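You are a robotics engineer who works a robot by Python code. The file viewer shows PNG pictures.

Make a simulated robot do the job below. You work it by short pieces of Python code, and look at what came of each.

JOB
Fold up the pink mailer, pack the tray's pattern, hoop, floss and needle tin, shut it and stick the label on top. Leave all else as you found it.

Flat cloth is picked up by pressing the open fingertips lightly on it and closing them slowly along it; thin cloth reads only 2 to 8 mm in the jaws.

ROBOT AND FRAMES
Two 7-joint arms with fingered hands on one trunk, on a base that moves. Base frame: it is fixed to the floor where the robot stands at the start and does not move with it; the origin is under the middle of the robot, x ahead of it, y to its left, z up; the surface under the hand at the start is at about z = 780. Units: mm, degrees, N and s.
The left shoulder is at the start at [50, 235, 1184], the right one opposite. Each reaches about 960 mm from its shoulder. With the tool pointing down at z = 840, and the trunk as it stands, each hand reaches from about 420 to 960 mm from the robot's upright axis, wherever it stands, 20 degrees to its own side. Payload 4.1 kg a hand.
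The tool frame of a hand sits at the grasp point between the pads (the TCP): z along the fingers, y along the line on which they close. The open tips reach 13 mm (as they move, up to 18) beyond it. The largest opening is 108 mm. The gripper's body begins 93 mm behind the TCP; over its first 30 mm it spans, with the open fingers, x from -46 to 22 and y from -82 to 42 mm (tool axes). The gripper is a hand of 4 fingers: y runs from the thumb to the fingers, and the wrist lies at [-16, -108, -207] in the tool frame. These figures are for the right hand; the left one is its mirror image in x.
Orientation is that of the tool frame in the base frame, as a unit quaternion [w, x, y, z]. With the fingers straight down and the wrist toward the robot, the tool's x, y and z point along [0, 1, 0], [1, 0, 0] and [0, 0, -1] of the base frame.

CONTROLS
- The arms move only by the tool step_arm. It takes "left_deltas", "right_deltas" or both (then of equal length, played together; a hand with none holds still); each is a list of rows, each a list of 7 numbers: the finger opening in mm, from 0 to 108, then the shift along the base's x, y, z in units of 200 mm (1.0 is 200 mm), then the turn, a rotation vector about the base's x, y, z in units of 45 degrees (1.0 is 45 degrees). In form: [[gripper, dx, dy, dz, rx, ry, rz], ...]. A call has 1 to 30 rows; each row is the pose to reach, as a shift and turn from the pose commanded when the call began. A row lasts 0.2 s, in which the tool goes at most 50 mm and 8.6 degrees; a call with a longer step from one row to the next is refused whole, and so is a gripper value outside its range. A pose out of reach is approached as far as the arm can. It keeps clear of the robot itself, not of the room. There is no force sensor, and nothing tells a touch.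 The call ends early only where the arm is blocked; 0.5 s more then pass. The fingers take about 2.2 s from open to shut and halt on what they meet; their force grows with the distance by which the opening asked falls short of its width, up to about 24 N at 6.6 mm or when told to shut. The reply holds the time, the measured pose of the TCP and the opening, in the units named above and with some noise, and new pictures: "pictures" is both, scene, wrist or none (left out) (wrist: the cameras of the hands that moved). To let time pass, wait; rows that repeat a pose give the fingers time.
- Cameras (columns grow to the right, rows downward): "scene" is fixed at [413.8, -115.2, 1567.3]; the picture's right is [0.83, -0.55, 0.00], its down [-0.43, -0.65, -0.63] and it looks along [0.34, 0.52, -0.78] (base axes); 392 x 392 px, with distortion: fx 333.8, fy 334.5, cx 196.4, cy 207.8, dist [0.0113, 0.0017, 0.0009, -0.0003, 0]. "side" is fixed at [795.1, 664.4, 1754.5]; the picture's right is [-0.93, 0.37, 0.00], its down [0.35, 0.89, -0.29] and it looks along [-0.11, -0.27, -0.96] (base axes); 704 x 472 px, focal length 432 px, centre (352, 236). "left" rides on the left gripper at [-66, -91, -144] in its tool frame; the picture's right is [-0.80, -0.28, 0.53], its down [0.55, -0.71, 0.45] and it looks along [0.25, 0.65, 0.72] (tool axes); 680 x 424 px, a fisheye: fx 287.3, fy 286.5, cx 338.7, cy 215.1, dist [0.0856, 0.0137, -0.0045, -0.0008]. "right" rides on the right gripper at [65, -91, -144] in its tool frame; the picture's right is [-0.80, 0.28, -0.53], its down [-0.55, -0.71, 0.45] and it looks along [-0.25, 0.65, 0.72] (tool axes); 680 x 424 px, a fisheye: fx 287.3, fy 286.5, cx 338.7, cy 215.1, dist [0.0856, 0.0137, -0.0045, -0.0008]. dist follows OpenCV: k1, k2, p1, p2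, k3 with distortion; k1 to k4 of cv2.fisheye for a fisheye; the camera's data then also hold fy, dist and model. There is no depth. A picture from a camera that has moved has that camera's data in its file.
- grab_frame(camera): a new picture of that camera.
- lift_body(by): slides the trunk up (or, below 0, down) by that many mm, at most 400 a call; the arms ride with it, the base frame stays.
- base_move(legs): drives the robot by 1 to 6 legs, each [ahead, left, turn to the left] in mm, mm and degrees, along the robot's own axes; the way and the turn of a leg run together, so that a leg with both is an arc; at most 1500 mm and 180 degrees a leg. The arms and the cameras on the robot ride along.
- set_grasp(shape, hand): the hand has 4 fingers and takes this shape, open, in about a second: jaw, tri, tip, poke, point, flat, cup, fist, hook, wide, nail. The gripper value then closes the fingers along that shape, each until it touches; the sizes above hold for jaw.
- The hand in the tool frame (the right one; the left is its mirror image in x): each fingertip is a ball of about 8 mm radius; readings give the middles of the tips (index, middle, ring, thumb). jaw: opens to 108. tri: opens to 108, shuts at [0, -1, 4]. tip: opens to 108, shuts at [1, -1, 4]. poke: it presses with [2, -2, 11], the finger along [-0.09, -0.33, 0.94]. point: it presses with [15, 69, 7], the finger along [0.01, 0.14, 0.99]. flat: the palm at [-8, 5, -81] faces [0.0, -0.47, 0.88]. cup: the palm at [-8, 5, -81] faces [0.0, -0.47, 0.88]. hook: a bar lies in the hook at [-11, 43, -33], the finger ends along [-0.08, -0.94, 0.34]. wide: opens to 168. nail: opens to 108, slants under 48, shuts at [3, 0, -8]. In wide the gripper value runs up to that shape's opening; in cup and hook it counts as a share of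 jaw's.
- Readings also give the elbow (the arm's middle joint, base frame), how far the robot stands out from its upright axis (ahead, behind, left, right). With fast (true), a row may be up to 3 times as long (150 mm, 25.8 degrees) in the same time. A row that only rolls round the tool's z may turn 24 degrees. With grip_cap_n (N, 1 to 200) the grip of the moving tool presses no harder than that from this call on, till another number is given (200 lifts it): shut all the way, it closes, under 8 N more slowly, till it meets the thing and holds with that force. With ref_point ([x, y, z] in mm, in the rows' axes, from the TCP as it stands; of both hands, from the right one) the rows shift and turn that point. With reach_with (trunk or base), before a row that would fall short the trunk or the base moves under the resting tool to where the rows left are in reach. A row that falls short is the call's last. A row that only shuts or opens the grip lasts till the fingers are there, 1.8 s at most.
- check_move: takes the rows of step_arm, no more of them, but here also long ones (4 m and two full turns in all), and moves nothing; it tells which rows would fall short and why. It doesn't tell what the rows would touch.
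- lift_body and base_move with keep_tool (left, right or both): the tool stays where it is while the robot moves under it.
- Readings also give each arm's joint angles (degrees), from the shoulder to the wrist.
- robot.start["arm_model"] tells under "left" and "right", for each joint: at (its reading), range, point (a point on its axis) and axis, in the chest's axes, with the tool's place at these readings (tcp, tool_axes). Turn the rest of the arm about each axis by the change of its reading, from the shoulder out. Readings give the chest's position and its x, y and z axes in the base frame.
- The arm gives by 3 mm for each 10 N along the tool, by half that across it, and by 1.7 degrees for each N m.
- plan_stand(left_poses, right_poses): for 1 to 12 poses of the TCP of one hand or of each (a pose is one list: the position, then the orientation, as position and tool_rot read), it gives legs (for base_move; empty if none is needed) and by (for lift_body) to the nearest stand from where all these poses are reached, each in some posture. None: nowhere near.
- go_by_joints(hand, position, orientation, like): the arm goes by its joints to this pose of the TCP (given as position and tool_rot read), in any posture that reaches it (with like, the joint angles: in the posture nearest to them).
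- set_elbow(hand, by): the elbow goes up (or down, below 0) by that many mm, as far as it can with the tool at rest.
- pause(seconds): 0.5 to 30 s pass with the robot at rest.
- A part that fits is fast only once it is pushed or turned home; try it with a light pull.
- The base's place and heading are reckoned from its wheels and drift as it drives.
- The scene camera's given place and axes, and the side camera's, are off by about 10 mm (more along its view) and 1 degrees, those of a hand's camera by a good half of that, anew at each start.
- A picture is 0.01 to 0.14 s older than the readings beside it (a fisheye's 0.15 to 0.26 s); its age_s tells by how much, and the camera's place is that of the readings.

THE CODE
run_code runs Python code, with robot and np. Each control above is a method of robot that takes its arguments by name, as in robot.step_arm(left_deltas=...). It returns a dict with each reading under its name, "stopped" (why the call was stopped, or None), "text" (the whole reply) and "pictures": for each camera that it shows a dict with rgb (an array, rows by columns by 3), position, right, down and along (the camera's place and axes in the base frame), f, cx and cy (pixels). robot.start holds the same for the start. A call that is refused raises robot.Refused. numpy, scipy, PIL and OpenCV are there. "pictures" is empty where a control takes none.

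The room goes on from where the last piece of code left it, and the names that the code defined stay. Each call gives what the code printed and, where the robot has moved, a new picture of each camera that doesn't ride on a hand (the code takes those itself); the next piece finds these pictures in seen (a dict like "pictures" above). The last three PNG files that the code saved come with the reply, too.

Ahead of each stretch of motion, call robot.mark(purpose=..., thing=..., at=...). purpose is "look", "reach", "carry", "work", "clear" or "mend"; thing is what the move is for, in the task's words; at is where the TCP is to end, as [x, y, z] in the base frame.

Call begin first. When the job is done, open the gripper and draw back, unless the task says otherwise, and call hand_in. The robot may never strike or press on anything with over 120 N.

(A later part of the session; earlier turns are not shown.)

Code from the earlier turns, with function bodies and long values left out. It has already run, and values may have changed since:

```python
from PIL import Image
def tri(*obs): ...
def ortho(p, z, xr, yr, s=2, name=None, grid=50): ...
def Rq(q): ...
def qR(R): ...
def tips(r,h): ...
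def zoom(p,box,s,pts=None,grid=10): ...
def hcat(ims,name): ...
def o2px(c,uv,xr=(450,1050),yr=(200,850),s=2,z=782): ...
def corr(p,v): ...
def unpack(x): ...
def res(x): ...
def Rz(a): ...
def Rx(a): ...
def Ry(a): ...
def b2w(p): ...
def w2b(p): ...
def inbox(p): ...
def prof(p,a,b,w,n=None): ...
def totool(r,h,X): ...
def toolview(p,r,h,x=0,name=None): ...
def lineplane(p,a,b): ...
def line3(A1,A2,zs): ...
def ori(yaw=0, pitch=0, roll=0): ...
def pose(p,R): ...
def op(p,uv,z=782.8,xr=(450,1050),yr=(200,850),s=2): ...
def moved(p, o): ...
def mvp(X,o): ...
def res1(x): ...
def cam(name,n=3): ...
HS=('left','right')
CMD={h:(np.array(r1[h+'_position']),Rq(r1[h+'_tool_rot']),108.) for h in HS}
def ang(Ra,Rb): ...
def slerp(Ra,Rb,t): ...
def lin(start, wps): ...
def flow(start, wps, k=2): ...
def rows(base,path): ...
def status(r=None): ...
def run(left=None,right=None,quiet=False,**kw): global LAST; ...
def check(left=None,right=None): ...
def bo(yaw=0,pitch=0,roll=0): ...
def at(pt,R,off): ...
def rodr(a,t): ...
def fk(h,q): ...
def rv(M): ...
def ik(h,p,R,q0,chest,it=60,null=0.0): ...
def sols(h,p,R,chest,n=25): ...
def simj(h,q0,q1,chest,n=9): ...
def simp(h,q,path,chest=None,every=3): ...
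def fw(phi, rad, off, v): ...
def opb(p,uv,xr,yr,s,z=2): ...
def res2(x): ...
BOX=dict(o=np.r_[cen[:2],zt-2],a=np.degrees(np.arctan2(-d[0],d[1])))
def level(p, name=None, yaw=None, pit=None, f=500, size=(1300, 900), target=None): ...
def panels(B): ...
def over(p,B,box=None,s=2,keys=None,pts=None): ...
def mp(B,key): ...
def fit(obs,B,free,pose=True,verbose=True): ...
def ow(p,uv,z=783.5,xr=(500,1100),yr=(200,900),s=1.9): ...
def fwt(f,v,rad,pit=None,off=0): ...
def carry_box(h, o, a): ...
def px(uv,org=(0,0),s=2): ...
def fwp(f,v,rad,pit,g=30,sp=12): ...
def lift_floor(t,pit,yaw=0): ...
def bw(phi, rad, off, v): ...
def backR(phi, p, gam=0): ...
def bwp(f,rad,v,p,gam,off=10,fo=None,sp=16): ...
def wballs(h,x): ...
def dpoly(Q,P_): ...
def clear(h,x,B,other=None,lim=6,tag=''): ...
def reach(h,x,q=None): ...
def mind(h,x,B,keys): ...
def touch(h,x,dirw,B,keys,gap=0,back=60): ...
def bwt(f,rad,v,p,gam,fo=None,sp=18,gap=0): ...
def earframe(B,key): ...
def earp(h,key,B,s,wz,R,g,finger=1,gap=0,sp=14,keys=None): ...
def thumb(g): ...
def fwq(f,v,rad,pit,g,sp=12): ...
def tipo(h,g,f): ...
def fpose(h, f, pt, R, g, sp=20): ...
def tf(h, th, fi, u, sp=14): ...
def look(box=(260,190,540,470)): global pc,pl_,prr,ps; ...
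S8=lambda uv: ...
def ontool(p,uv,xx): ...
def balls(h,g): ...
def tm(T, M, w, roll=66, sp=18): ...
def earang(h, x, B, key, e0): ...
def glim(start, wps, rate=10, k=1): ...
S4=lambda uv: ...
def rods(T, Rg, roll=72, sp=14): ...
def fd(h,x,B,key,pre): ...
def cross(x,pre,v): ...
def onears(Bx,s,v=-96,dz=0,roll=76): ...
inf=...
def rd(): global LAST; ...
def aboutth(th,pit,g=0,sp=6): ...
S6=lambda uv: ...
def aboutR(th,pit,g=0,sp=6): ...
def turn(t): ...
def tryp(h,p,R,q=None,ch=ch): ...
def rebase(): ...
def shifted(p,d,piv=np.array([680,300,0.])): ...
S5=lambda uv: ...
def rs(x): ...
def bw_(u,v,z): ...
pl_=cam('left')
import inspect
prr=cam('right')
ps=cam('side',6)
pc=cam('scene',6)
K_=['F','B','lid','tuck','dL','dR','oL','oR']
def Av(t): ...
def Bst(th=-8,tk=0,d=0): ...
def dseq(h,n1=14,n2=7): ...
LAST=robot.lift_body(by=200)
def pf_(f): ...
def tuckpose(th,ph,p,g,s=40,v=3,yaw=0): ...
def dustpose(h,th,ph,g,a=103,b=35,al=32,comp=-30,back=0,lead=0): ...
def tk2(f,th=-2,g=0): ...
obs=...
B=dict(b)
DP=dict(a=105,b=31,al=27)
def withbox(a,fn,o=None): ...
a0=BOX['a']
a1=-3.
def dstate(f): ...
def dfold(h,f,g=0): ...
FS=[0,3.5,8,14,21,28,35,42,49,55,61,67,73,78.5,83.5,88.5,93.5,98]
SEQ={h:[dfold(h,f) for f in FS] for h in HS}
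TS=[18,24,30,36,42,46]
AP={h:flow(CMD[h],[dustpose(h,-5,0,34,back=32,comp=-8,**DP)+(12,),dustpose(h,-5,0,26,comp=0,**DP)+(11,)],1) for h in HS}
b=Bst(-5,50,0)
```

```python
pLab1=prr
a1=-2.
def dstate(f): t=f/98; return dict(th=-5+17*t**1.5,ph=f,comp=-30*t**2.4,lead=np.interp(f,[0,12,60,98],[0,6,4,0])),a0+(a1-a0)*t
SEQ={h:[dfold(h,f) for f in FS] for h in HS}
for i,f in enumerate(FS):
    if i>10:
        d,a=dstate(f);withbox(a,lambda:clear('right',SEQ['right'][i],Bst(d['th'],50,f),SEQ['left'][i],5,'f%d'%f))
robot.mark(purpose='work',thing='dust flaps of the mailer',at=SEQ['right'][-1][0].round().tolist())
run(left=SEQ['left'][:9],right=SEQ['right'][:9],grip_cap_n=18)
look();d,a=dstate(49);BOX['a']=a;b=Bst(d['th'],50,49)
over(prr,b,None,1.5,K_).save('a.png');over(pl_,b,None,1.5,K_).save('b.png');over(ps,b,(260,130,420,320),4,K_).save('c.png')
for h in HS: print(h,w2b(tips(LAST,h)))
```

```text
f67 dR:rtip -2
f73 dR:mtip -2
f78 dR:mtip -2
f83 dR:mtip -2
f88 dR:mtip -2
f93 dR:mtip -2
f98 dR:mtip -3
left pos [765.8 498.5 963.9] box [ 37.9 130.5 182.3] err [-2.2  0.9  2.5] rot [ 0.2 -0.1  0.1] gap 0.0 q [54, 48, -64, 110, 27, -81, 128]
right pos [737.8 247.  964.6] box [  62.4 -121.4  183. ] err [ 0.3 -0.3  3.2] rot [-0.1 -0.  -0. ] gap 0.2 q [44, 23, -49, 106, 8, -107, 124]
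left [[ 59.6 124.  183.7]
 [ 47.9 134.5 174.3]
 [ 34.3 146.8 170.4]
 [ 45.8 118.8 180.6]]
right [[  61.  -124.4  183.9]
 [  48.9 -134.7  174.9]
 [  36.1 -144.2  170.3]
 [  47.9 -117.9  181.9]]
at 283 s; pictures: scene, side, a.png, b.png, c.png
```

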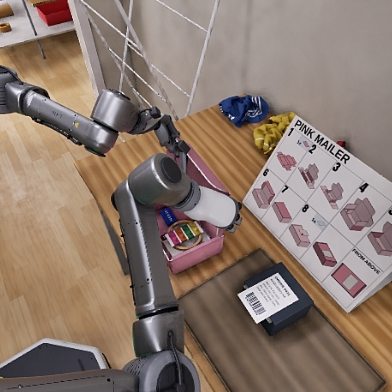

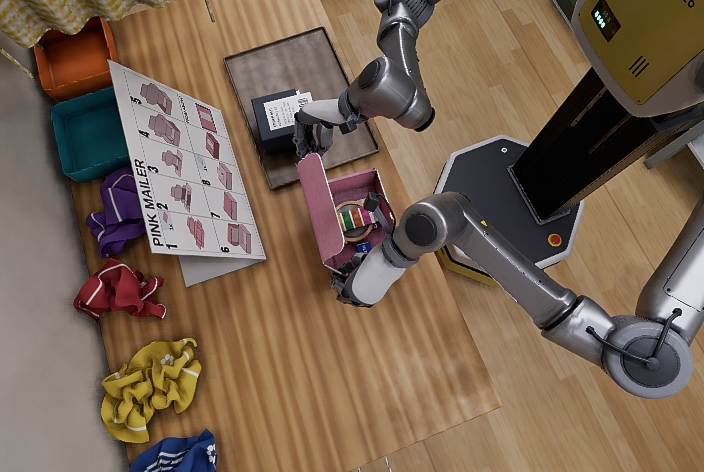

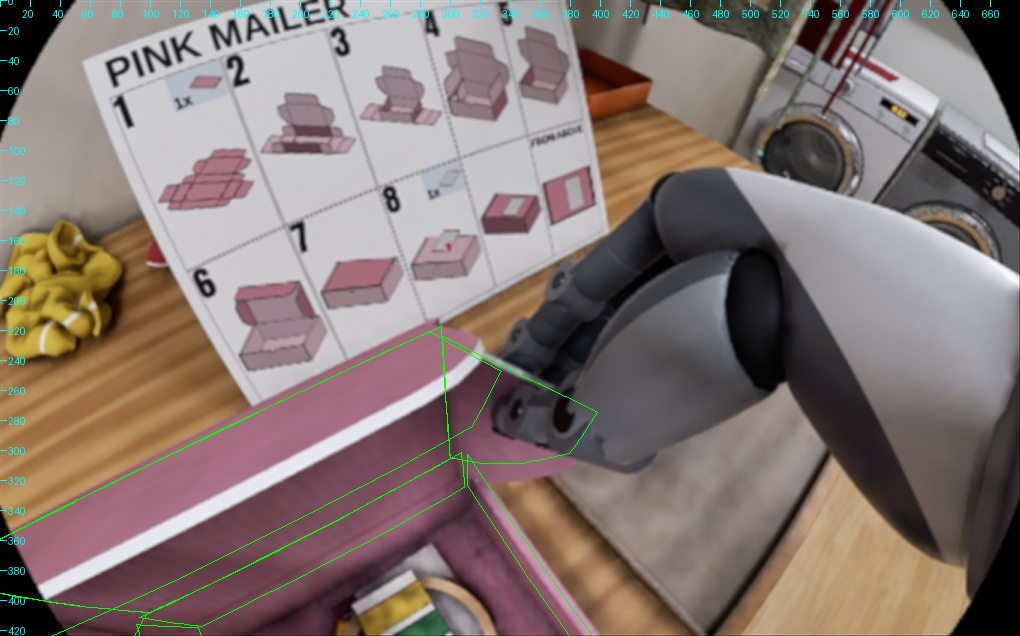

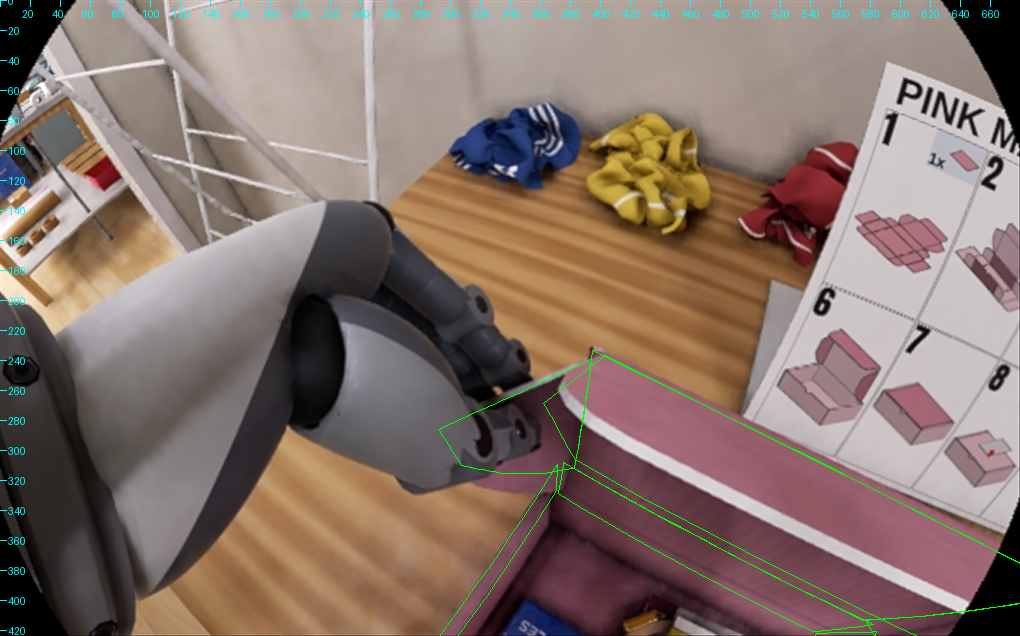

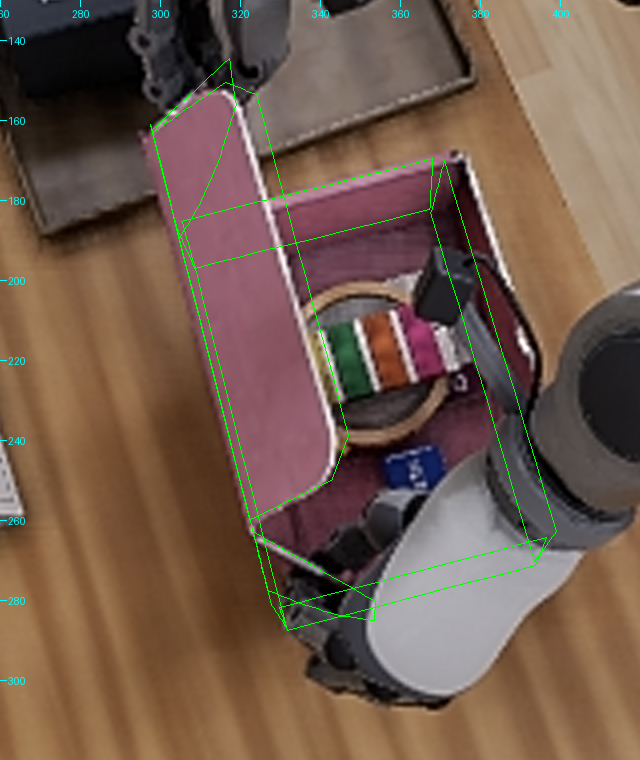

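```python
obs=[(ps,k,px(uv,(260,130),4)) for k,uv in ((('F',1),(464,155)),(('lid',2),(250,532)),(('lid',1),(143,140)))]
obs+=[(pl_,k,px(uv,(0,0),1.5)) for k,uv in ((('lid',2),(597,349)),(('dL',0),(553,493)))]
obs+=[(prr,k,px(uv,(0,0),1.5)) for k,uv in ((('lid',1),(438,320)),(('B',1),(472,474)))]
zoom(pc,(125,115,265,285),6,None,grid=10).save('c.png')
obs+=[(pc,('F',1),np.array([169.5,262.]))][:0]
BOXc=dict(BOX)
b=fit(obs,Bst(-6,50,49),['lid'])
over(prr,b,None,1.5,K_).save('a.png');over(pl_,b,None,1.5,K_).save('b.png');over(pc,b,(125,115,265,285),6,K_).save('c.png')
for h in HS: print(h,w2b(tips(LAST,h)))
```

```text
{'o': array([684.5, 380.6, 781.6]), 'a': np.float64(-5.795456971003584)} {'F': 85.0, 'B': 87.0, 'eFL': 90.0, 'eFR': 90.0, 'eBL': 90.0, 'lid': -4.1, 'oL': 90.0, 'iL': 180.0, 'eBR': 90.0, 'oR': 90.0, 'iR': 180.0, 'tuck': 50.0, 'dL': 49.0, 'dR': 49.0} 
res [ 2.8 -1.8  0.7  0.8 -0.7 -4.4 -2.8 -0.3  2.8 -0.9 -2.8 -0.   0.1 -0.4]
left [[ 79.5 122.5 183.7]
 [ 67.9 133.3 174.3]
 [ 54.7 145.9 170.4]
 [ 65.6 117.7 180.6]]
right [[  75.8 -125.9  183.9]
 [  63.5 -135.9  174.9]
 [  50.5 -145.2  170.3]
 [  62.9 -119.1  181.9]]
at 283 s; pictures: a.png, b.png, c.png
```

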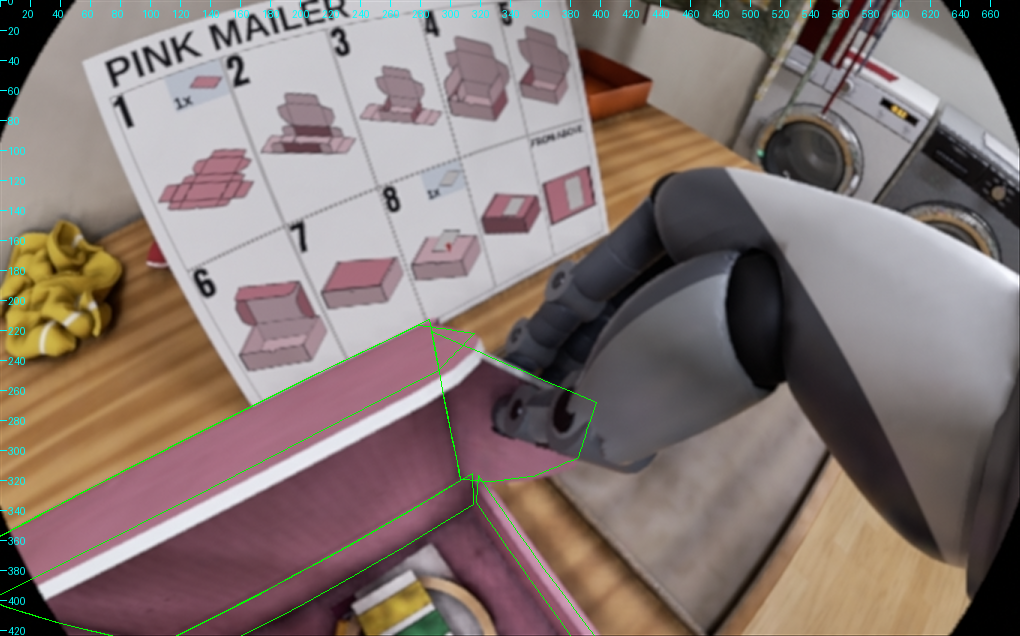

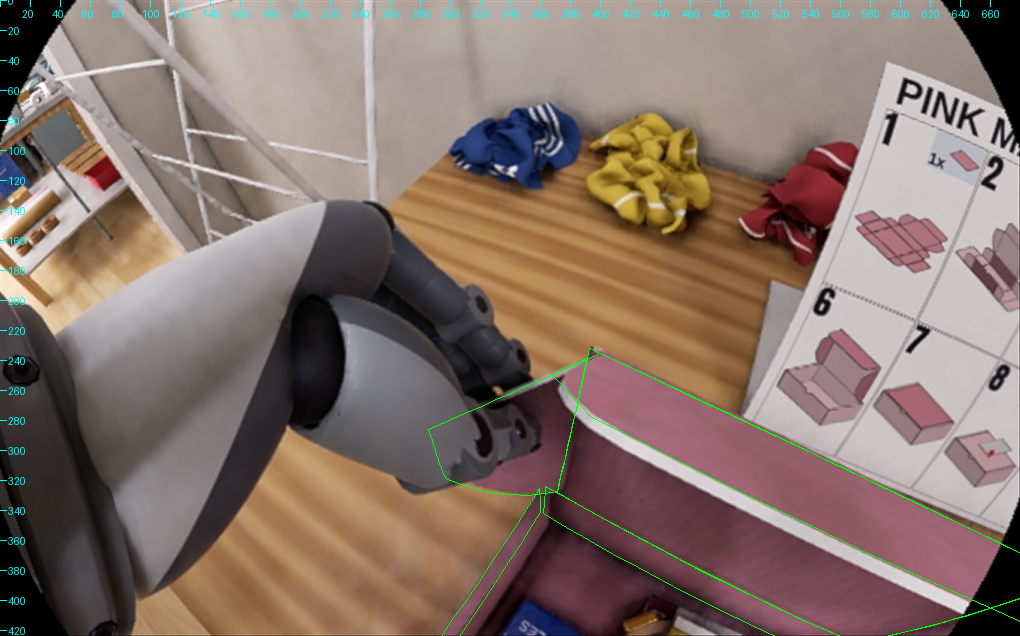

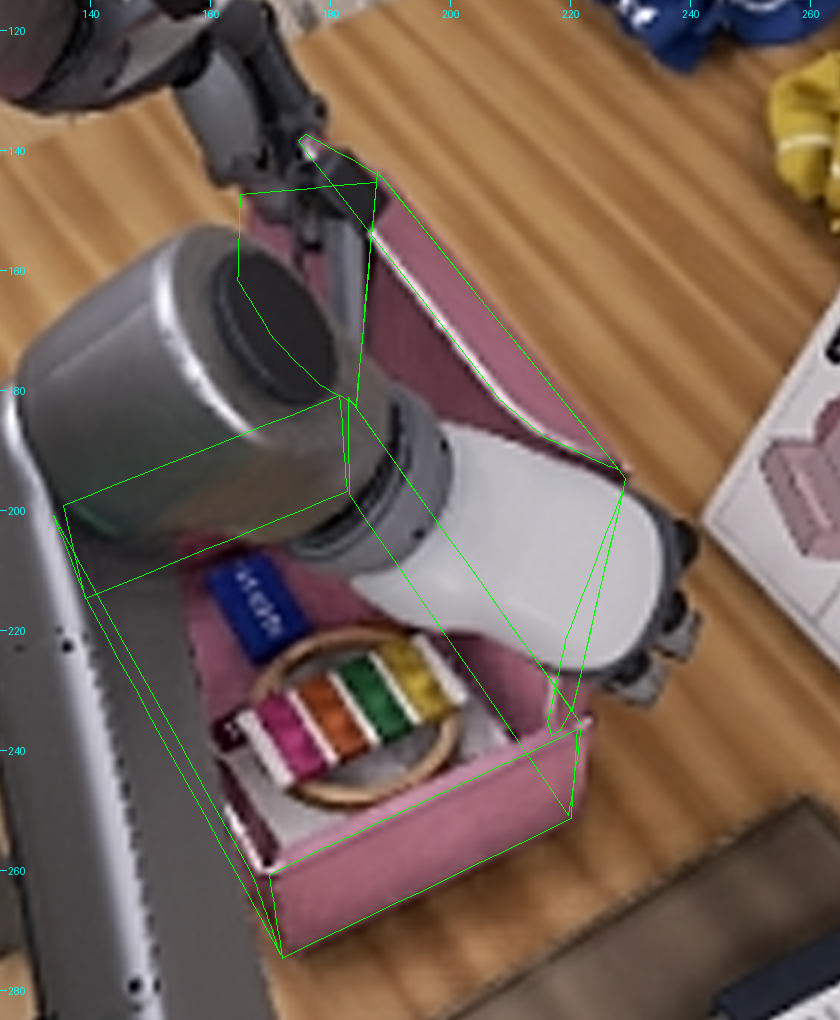

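```python
ac=-6.4
def dfold2(h,f,th=None,thR=None,dz=None,g=0):
    t=(f-49)/49;a=ac+(a1-ac)*t;d,_=dstate(f)
    th=-7+19*t if th is None else th;thR=1+13*t if thR is None else thR
    dz=-2.5*min(1,t*3) if dz is None else dz
    def fn():
        x=dustpose(h,th,f,g,comp=d['comp'],lead=d['lead'],**DP);y=dustpose(h,thR,f,g,comp=d['comp'],lead=d['lead'],**DP)
        return (x[0]+3.5*x[1][:,2]-3.5*y[1][:,2]+[0,0,dz],y[1],g)
    return withbox(a,fn)
for h in HS: x=dfold2(h,49);print(h,x[0]-CMD[h][0],ang(x[1],CMD[h][1]))
F2=[55,61,67,73,78.5,83.5,88.5,93.5,98]
S2={h:[dfold2(h,f) for f in F2] for h in HS}
check(left=S2['left'],right=S2['right'])
```

```text
left [-3.7  1.   2.5] 0.5541471249036888
right [-1.3  0.7  2.5] 0.5541471249036881
9 rows: every row is in reach
left fingertips at the last pose, as now bent (base frame): [[721.0, 485.0, 951.0], [708.0, 483.0, 940.0], [691.0, 485.0, 931.0], [711.0, 473.0, 953.0]]
right fingertips at the last pose, as now bent (base frame): [[714.0, 273.0, 952.0], [701.0, 276.0, 940.0], [686.0, 277.0, 931.0], [706.0, 287.0, 953.0]]
at 283 s; pictures: scene, side
```

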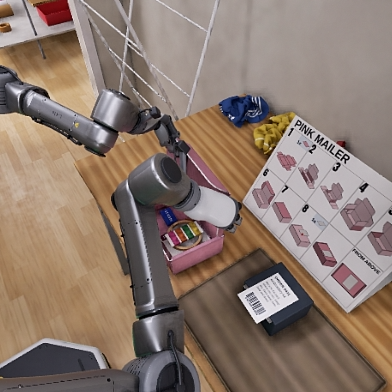

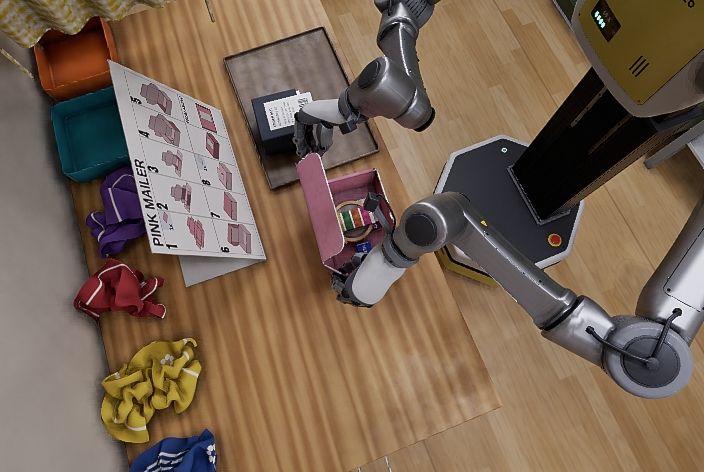

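```python
S2={h:[dfold2(h,f,dz=-3) for f in F2] for h in HS}
run(left=S2['left'],right=S2['right'])
look();BOX['a']=a1;b=Bst(12,50,98)
over(prr,b,None,1.5,K_).save('a.png');over(pl_,b,None,1.5,K_).save('b.png');over(ps,b,(260,130,420,320),4,K_).save('c.png')
for h in HS: print(h,w2b(tips(LAST,h)))
```

```text
left pos [710.1 484.9 953.4] box [ 14.9 106.3 171.8] err [-1.6  3.4  4.1] rot [1.1 0.3 0.4] gap 0.0 q [35, 34, -49, 118, 10, -100, 160]
right pos [703.3 272.7 951.9] box [  29.6 -105.5  170.3] err [-1.3 -5.4  2.6] rot [-0.9 -0.1 -0.9] gap 1.8 q [34, 13, -45, 109, -7, -108, 153]
left [[ 32.  108.9 174.3]
 [ 18.7 109.6 159.7]
 [  2.7 109.  152.4]
 [ 22.4  96.  174.5]]
right [[  31.8 -110.5  172.6]
 [  19.3 -110.5  158.6]
 [   3.6 -109.   151.1]
 [  22.4  -97.6  172.6]]
at 285 s; pictures: scene, side, a.png, b.png, c.png
```

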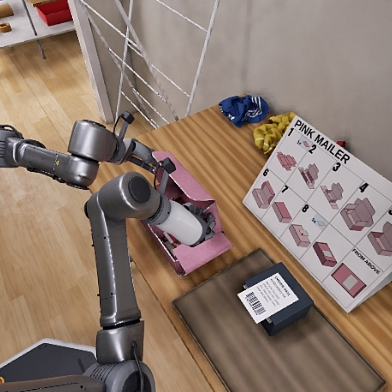

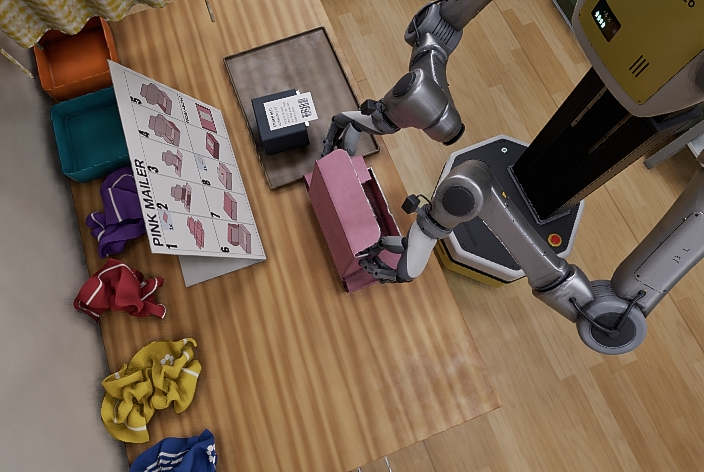

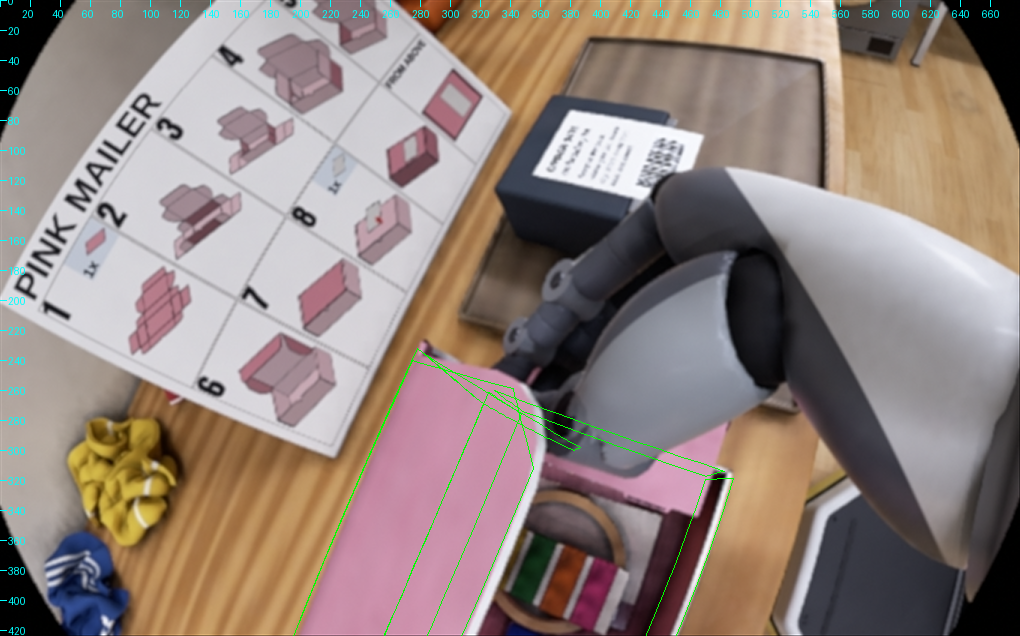

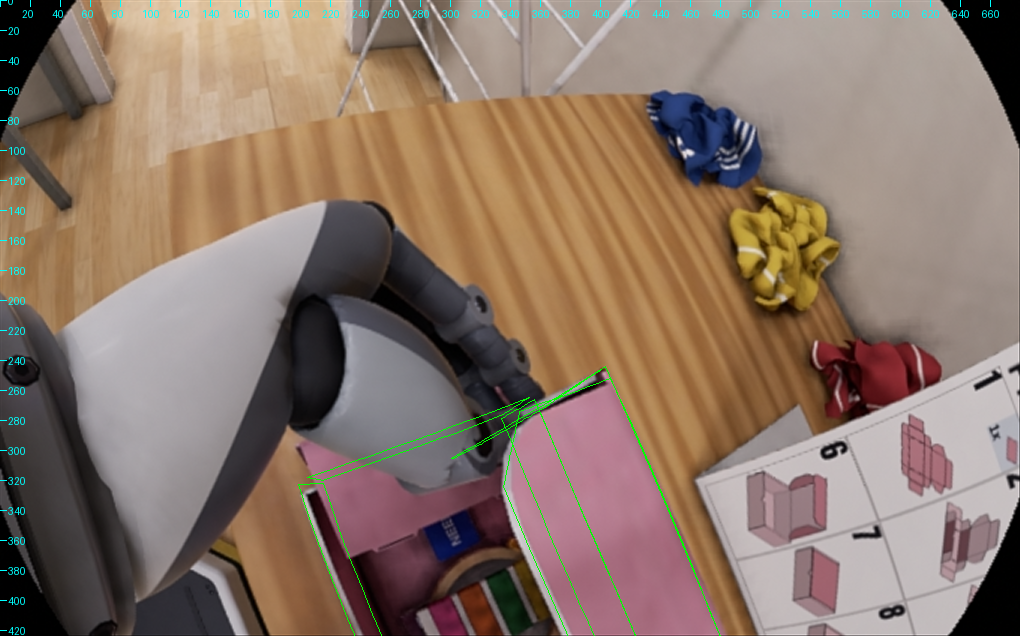

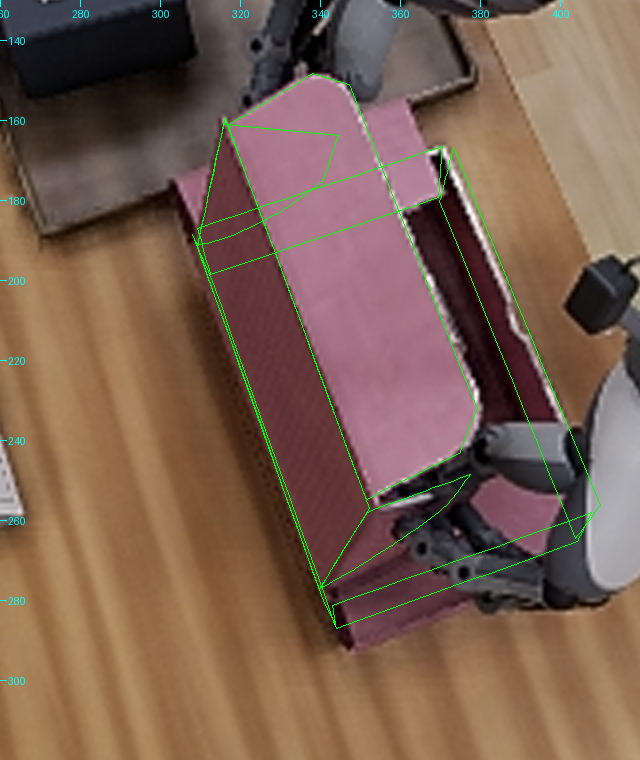

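```python
ps=cam('side',6);pc=cam('scene',6)
zoom(ps,(280,125,430,315),6,None,grid=10).save('a.png')
zoom(pc,(125,135,255,295),7,None,grid=10).save('b.png')
im=Image.new('RGB',(1400,700));im.paste(zoom(prr,(330,230,530,424),3.5,None,grid=20),(0,0));im.paste(zoom(pl_,(170,230,370,424),3.5,None,grid=20),(700,0));im.save('c.png')
```

```text
at 285 s; pictures: a.png, b.png, c.png
```

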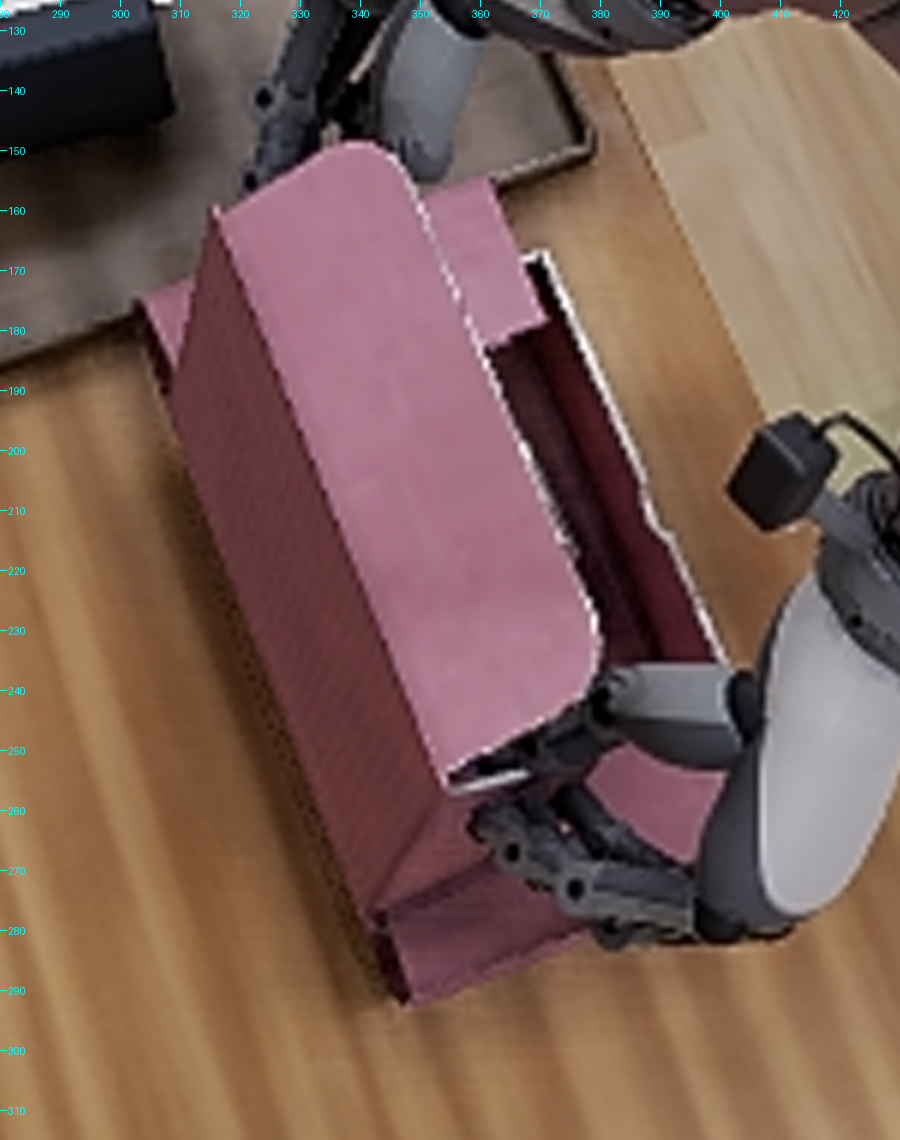

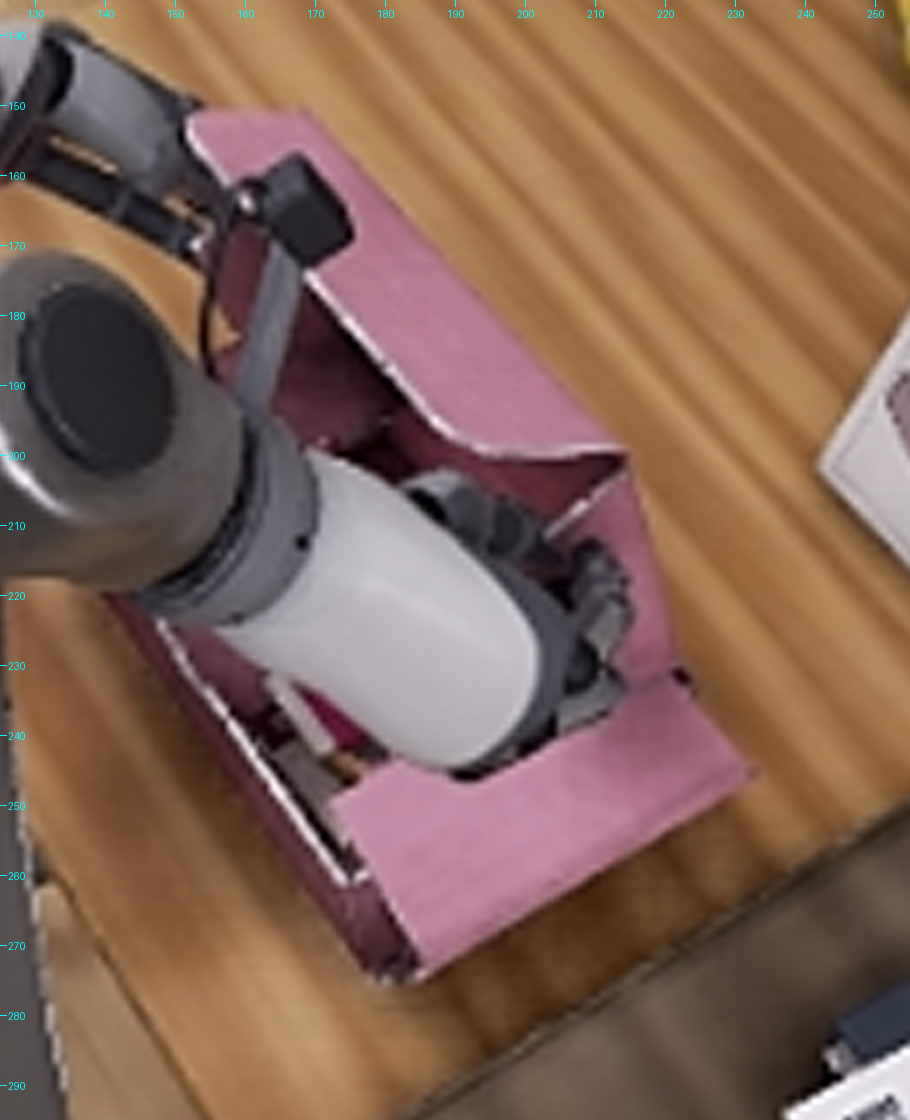

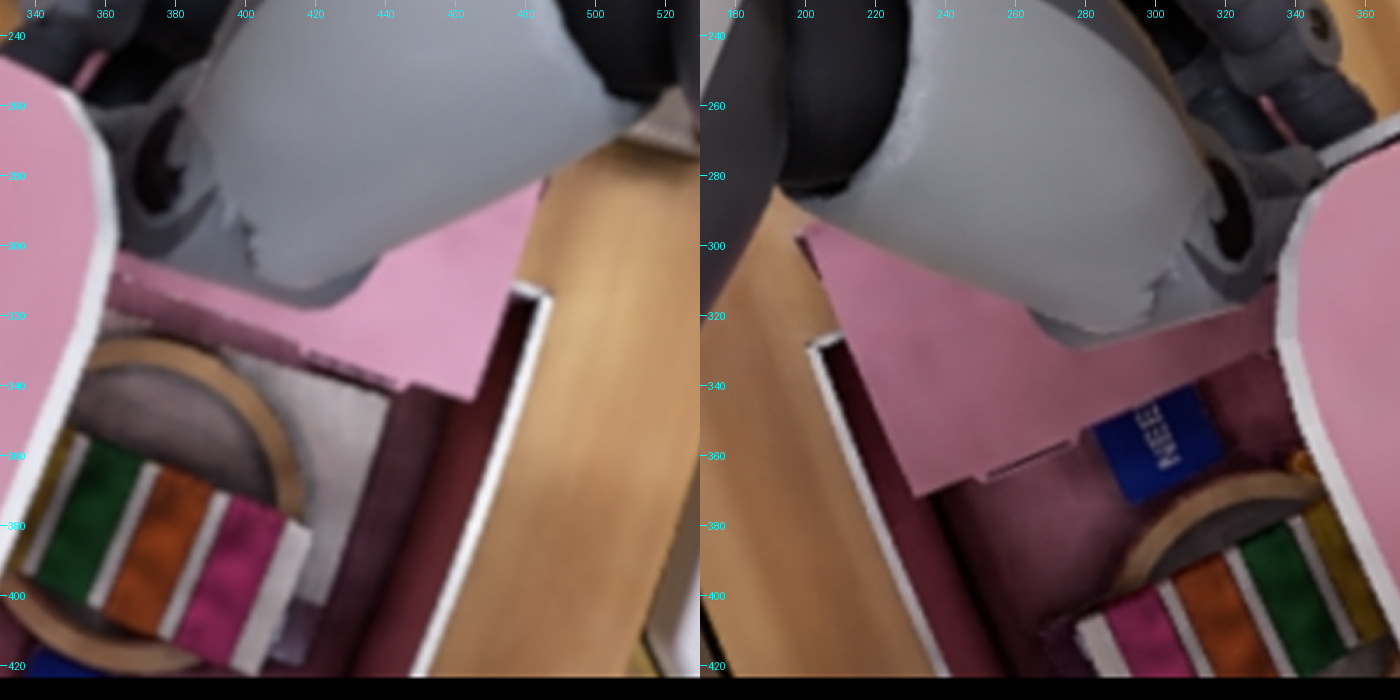

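```python
print(LAST['text']); print(LAST.keys())
import types
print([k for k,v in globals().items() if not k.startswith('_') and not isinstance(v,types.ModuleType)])
print(robot.start['text'][:3000])
```

```text
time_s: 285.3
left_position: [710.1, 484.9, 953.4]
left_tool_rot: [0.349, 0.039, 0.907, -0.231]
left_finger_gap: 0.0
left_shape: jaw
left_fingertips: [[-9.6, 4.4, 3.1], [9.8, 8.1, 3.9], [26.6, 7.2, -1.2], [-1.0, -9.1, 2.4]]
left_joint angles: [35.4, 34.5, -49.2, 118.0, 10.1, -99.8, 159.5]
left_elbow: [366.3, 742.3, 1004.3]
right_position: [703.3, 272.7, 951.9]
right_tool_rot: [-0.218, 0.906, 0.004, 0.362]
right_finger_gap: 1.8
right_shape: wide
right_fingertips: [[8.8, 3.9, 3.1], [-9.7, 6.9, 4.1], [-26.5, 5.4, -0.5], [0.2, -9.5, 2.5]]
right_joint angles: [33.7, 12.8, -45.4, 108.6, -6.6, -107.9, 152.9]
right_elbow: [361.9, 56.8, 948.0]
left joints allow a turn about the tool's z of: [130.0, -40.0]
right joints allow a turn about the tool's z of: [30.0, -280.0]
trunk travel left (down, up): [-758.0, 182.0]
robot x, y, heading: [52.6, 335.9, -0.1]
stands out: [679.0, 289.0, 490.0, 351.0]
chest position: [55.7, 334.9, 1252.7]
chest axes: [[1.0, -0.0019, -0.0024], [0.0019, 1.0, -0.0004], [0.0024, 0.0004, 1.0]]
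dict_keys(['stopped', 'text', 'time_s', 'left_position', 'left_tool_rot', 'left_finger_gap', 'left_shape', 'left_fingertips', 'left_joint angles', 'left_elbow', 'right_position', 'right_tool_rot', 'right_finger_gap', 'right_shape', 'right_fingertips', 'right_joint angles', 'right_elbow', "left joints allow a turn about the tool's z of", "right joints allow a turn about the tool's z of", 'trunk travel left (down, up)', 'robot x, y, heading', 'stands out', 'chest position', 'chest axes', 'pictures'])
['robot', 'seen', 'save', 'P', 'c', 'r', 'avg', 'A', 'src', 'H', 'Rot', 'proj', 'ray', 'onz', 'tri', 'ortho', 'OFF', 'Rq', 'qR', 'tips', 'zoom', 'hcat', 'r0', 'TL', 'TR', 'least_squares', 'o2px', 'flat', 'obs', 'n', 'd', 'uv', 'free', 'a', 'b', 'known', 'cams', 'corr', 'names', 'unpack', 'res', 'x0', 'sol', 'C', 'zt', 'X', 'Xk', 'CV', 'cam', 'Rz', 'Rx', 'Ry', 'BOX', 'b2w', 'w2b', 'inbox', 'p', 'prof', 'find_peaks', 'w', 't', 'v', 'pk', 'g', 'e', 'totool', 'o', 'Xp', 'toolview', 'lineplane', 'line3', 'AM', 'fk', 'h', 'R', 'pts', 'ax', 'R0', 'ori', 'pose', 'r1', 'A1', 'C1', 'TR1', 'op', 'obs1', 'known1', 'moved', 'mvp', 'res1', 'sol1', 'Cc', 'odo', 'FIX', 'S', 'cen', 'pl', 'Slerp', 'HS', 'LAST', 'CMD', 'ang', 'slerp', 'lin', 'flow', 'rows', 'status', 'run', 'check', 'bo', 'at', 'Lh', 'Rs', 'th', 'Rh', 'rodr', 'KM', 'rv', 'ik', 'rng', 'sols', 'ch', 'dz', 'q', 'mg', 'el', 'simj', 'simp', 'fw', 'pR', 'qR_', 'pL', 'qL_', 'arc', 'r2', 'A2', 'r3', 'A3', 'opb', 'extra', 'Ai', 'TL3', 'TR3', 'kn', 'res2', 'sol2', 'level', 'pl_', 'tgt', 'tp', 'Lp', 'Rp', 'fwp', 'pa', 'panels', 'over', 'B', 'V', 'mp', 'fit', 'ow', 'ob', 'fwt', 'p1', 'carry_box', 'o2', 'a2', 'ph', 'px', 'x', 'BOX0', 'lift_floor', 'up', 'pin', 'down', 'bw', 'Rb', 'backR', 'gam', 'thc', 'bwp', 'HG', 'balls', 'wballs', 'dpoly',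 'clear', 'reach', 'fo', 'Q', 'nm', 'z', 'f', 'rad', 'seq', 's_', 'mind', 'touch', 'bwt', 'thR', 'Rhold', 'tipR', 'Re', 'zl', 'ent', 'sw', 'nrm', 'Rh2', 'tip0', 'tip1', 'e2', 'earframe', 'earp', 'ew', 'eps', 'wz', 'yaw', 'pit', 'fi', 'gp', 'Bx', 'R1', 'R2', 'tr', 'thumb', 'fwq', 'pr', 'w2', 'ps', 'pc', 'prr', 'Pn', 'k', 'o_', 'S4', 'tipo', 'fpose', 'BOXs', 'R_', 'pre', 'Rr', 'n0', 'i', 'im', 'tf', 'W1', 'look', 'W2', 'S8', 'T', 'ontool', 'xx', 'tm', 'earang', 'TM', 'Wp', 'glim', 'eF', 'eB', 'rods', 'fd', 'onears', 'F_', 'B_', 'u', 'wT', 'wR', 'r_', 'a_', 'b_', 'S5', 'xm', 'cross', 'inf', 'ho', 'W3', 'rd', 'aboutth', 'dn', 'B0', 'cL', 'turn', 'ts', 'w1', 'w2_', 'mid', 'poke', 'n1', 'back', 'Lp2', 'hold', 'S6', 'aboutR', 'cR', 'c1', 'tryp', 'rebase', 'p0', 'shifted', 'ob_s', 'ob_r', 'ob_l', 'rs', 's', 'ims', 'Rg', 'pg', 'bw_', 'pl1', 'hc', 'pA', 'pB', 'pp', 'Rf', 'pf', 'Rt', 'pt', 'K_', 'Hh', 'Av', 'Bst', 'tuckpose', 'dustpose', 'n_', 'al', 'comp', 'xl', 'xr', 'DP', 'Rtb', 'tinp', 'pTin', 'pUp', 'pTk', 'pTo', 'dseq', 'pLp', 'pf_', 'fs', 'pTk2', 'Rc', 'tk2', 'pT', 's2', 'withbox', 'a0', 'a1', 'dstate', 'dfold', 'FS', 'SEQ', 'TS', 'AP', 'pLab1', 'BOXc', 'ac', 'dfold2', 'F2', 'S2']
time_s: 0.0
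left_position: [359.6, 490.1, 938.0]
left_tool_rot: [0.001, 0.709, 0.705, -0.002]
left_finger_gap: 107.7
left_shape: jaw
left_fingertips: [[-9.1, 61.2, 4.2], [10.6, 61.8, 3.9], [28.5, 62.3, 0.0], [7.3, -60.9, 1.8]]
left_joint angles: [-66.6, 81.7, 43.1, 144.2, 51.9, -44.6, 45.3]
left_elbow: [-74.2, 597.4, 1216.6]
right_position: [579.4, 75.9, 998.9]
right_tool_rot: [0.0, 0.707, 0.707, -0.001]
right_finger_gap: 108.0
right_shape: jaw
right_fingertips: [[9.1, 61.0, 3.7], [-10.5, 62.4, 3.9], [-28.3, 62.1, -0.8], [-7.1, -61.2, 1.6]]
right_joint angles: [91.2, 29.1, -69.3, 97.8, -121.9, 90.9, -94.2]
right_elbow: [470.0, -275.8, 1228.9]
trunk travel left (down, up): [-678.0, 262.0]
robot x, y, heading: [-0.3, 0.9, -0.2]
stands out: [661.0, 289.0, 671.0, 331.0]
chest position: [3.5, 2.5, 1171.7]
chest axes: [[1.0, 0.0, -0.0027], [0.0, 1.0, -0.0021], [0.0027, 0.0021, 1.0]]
at 285 s; pictures: none, as the robot has not moved
```

```python
obs=[(ps,k,px(uv,(280,125),6)) for k,uv in ((('F',1),(543,254)),(('lid',2),(445,785)),(('lid',1),(216,210)),(('iR',0),(492,178)),(('iR',1),(547,318)),(('iR',3),(140,300)),(('oL',2),(408,1000)))]
obs+=[(pc,k,px(uv,(125,135),7)) for k,uv in ((('F',1),(342,882)),(('iR',0),(420,972)),(('iR',1),(330,800)),(('iR',3),(752,772)),(('lid',1),(625,457)))]
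obs+=[(prr,k,px(uv,(330,230),3.5)) for k,uv in ((('F',1),(548,296)),(('iR',1),(474,400)))]
obs+=[(pl_,k,px(np.array(uv)-[700,0],(170,230),3.5)) for k,uv in ((('F',2),(812,350)),(('iL',1),(918,496)),(('iL',0),(805,235)))]
b0=Bst(12,50,93);b0.update(oL=65,oR=65,iL=115,iR=115)
b=fit(obs,b0,['lid','F','oL','oR','iL','iR','B'])
KA=K_+['iL','iR','eFL','eFR','eBL','eBR']
over(ps,b,(280,125,430,315),5,KA).save('a.png');over(pc,b,(125,135,255,295),6,KA).save('b.png')
P_=panels(b)
for k in('iL','iR','oL','oR','dL','eFL','eBL'): print(k,np.round(P_[k],1).tolist())
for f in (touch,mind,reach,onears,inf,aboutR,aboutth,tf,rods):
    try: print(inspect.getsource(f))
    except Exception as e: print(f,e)
```

```text
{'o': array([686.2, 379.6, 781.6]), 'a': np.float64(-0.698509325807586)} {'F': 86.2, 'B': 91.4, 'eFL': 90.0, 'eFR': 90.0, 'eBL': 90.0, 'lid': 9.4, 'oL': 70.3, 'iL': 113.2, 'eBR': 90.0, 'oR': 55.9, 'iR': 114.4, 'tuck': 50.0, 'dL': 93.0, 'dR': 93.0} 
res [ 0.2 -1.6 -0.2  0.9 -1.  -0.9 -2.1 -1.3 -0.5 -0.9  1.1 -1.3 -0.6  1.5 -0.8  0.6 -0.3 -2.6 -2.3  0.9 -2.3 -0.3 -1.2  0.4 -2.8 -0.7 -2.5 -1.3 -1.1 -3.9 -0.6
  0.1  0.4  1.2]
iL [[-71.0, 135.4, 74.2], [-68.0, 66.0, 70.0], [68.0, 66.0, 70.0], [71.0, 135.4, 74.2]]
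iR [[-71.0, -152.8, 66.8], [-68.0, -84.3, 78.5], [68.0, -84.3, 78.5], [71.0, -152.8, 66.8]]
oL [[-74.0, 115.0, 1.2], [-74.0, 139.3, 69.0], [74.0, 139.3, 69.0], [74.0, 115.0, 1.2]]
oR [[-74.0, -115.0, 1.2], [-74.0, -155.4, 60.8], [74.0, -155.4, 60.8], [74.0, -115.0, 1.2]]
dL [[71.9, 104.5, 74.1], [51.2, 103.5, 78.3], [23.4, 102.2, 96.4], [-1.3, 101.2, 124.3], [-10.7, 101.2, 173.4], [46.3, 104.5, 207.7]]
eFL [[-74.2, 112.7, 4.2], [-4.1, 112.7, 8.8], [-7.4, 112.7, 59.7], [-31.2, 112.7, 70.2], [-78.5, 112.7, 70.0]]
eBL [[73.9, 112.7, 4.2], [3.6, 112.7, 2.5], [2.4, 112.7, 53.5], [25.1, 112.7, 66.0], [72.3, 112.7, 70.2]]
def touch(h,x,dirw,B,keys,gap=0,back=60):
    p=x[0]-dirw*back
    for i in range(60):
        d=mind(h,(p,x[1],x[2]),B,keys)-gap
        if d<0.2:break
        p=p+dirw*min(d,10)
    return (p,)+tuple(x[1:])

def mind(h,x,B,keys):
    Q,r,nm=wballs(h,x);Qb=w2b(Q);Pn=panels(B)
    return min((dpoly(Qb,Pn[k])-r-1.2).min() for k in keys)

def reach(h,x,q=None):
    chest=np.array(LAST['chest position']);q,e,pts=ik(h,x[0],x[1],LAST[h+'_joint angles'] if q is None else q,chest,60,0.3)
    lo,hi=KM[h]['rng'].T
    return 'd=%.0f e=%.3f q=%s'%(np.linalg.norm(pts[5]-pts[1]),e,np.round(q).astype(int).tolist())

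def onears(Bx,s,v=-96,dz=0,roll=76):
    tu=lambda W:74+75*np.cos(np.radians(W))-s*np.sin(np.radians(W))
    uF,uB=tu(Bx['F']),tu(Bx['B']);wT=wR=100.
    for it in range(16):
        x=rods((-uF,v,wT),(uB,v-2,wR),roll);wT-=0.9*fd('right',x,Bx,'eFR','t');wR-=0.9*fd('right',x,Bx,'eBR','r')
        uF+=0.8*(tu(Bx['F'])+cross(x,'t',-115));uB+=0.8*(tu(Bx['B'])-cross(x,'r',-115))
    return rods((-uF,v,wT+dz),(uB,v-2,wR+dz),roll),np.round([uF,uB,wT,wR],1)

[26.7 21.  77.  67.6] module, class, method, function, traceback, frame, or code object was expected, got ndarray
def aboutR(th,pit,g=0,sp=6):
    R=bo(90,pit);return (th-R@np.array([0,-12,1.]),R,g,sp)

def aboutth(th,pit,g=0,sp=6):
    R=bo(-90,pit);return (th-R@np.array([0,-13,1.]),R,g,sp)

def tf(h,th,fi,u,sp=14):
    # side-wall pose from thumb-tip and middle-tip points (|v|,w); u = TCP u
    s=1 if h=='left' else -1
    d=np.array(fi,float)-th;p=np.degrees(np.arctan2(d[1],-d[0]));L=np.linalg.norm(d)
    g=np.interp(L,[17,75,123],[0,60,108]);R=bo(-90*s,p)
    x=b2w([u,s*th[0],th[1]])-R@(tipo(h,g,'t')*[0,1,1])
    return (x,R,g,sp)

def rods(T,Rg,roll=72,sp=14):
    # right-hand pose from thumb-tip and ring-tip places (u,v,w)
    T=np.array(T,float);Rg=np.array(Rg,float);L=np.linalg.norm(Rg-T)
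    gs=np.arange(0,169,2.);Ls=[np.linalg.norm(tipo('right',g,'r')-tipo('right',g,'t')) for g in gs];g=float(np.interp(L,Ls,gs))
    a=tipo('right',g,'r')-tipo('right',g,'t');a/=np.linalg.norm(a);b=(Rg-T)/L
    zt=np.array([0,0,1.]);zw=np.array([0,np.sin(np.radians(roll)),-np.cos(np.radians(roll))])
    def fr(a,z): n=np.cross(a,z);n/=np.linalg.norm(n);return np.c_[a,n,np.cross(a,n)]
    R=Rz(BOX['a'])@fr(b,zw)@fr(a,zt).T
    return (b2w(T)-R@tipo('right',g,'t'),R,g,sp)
at 285 s; pictures: a.png, b.png
```

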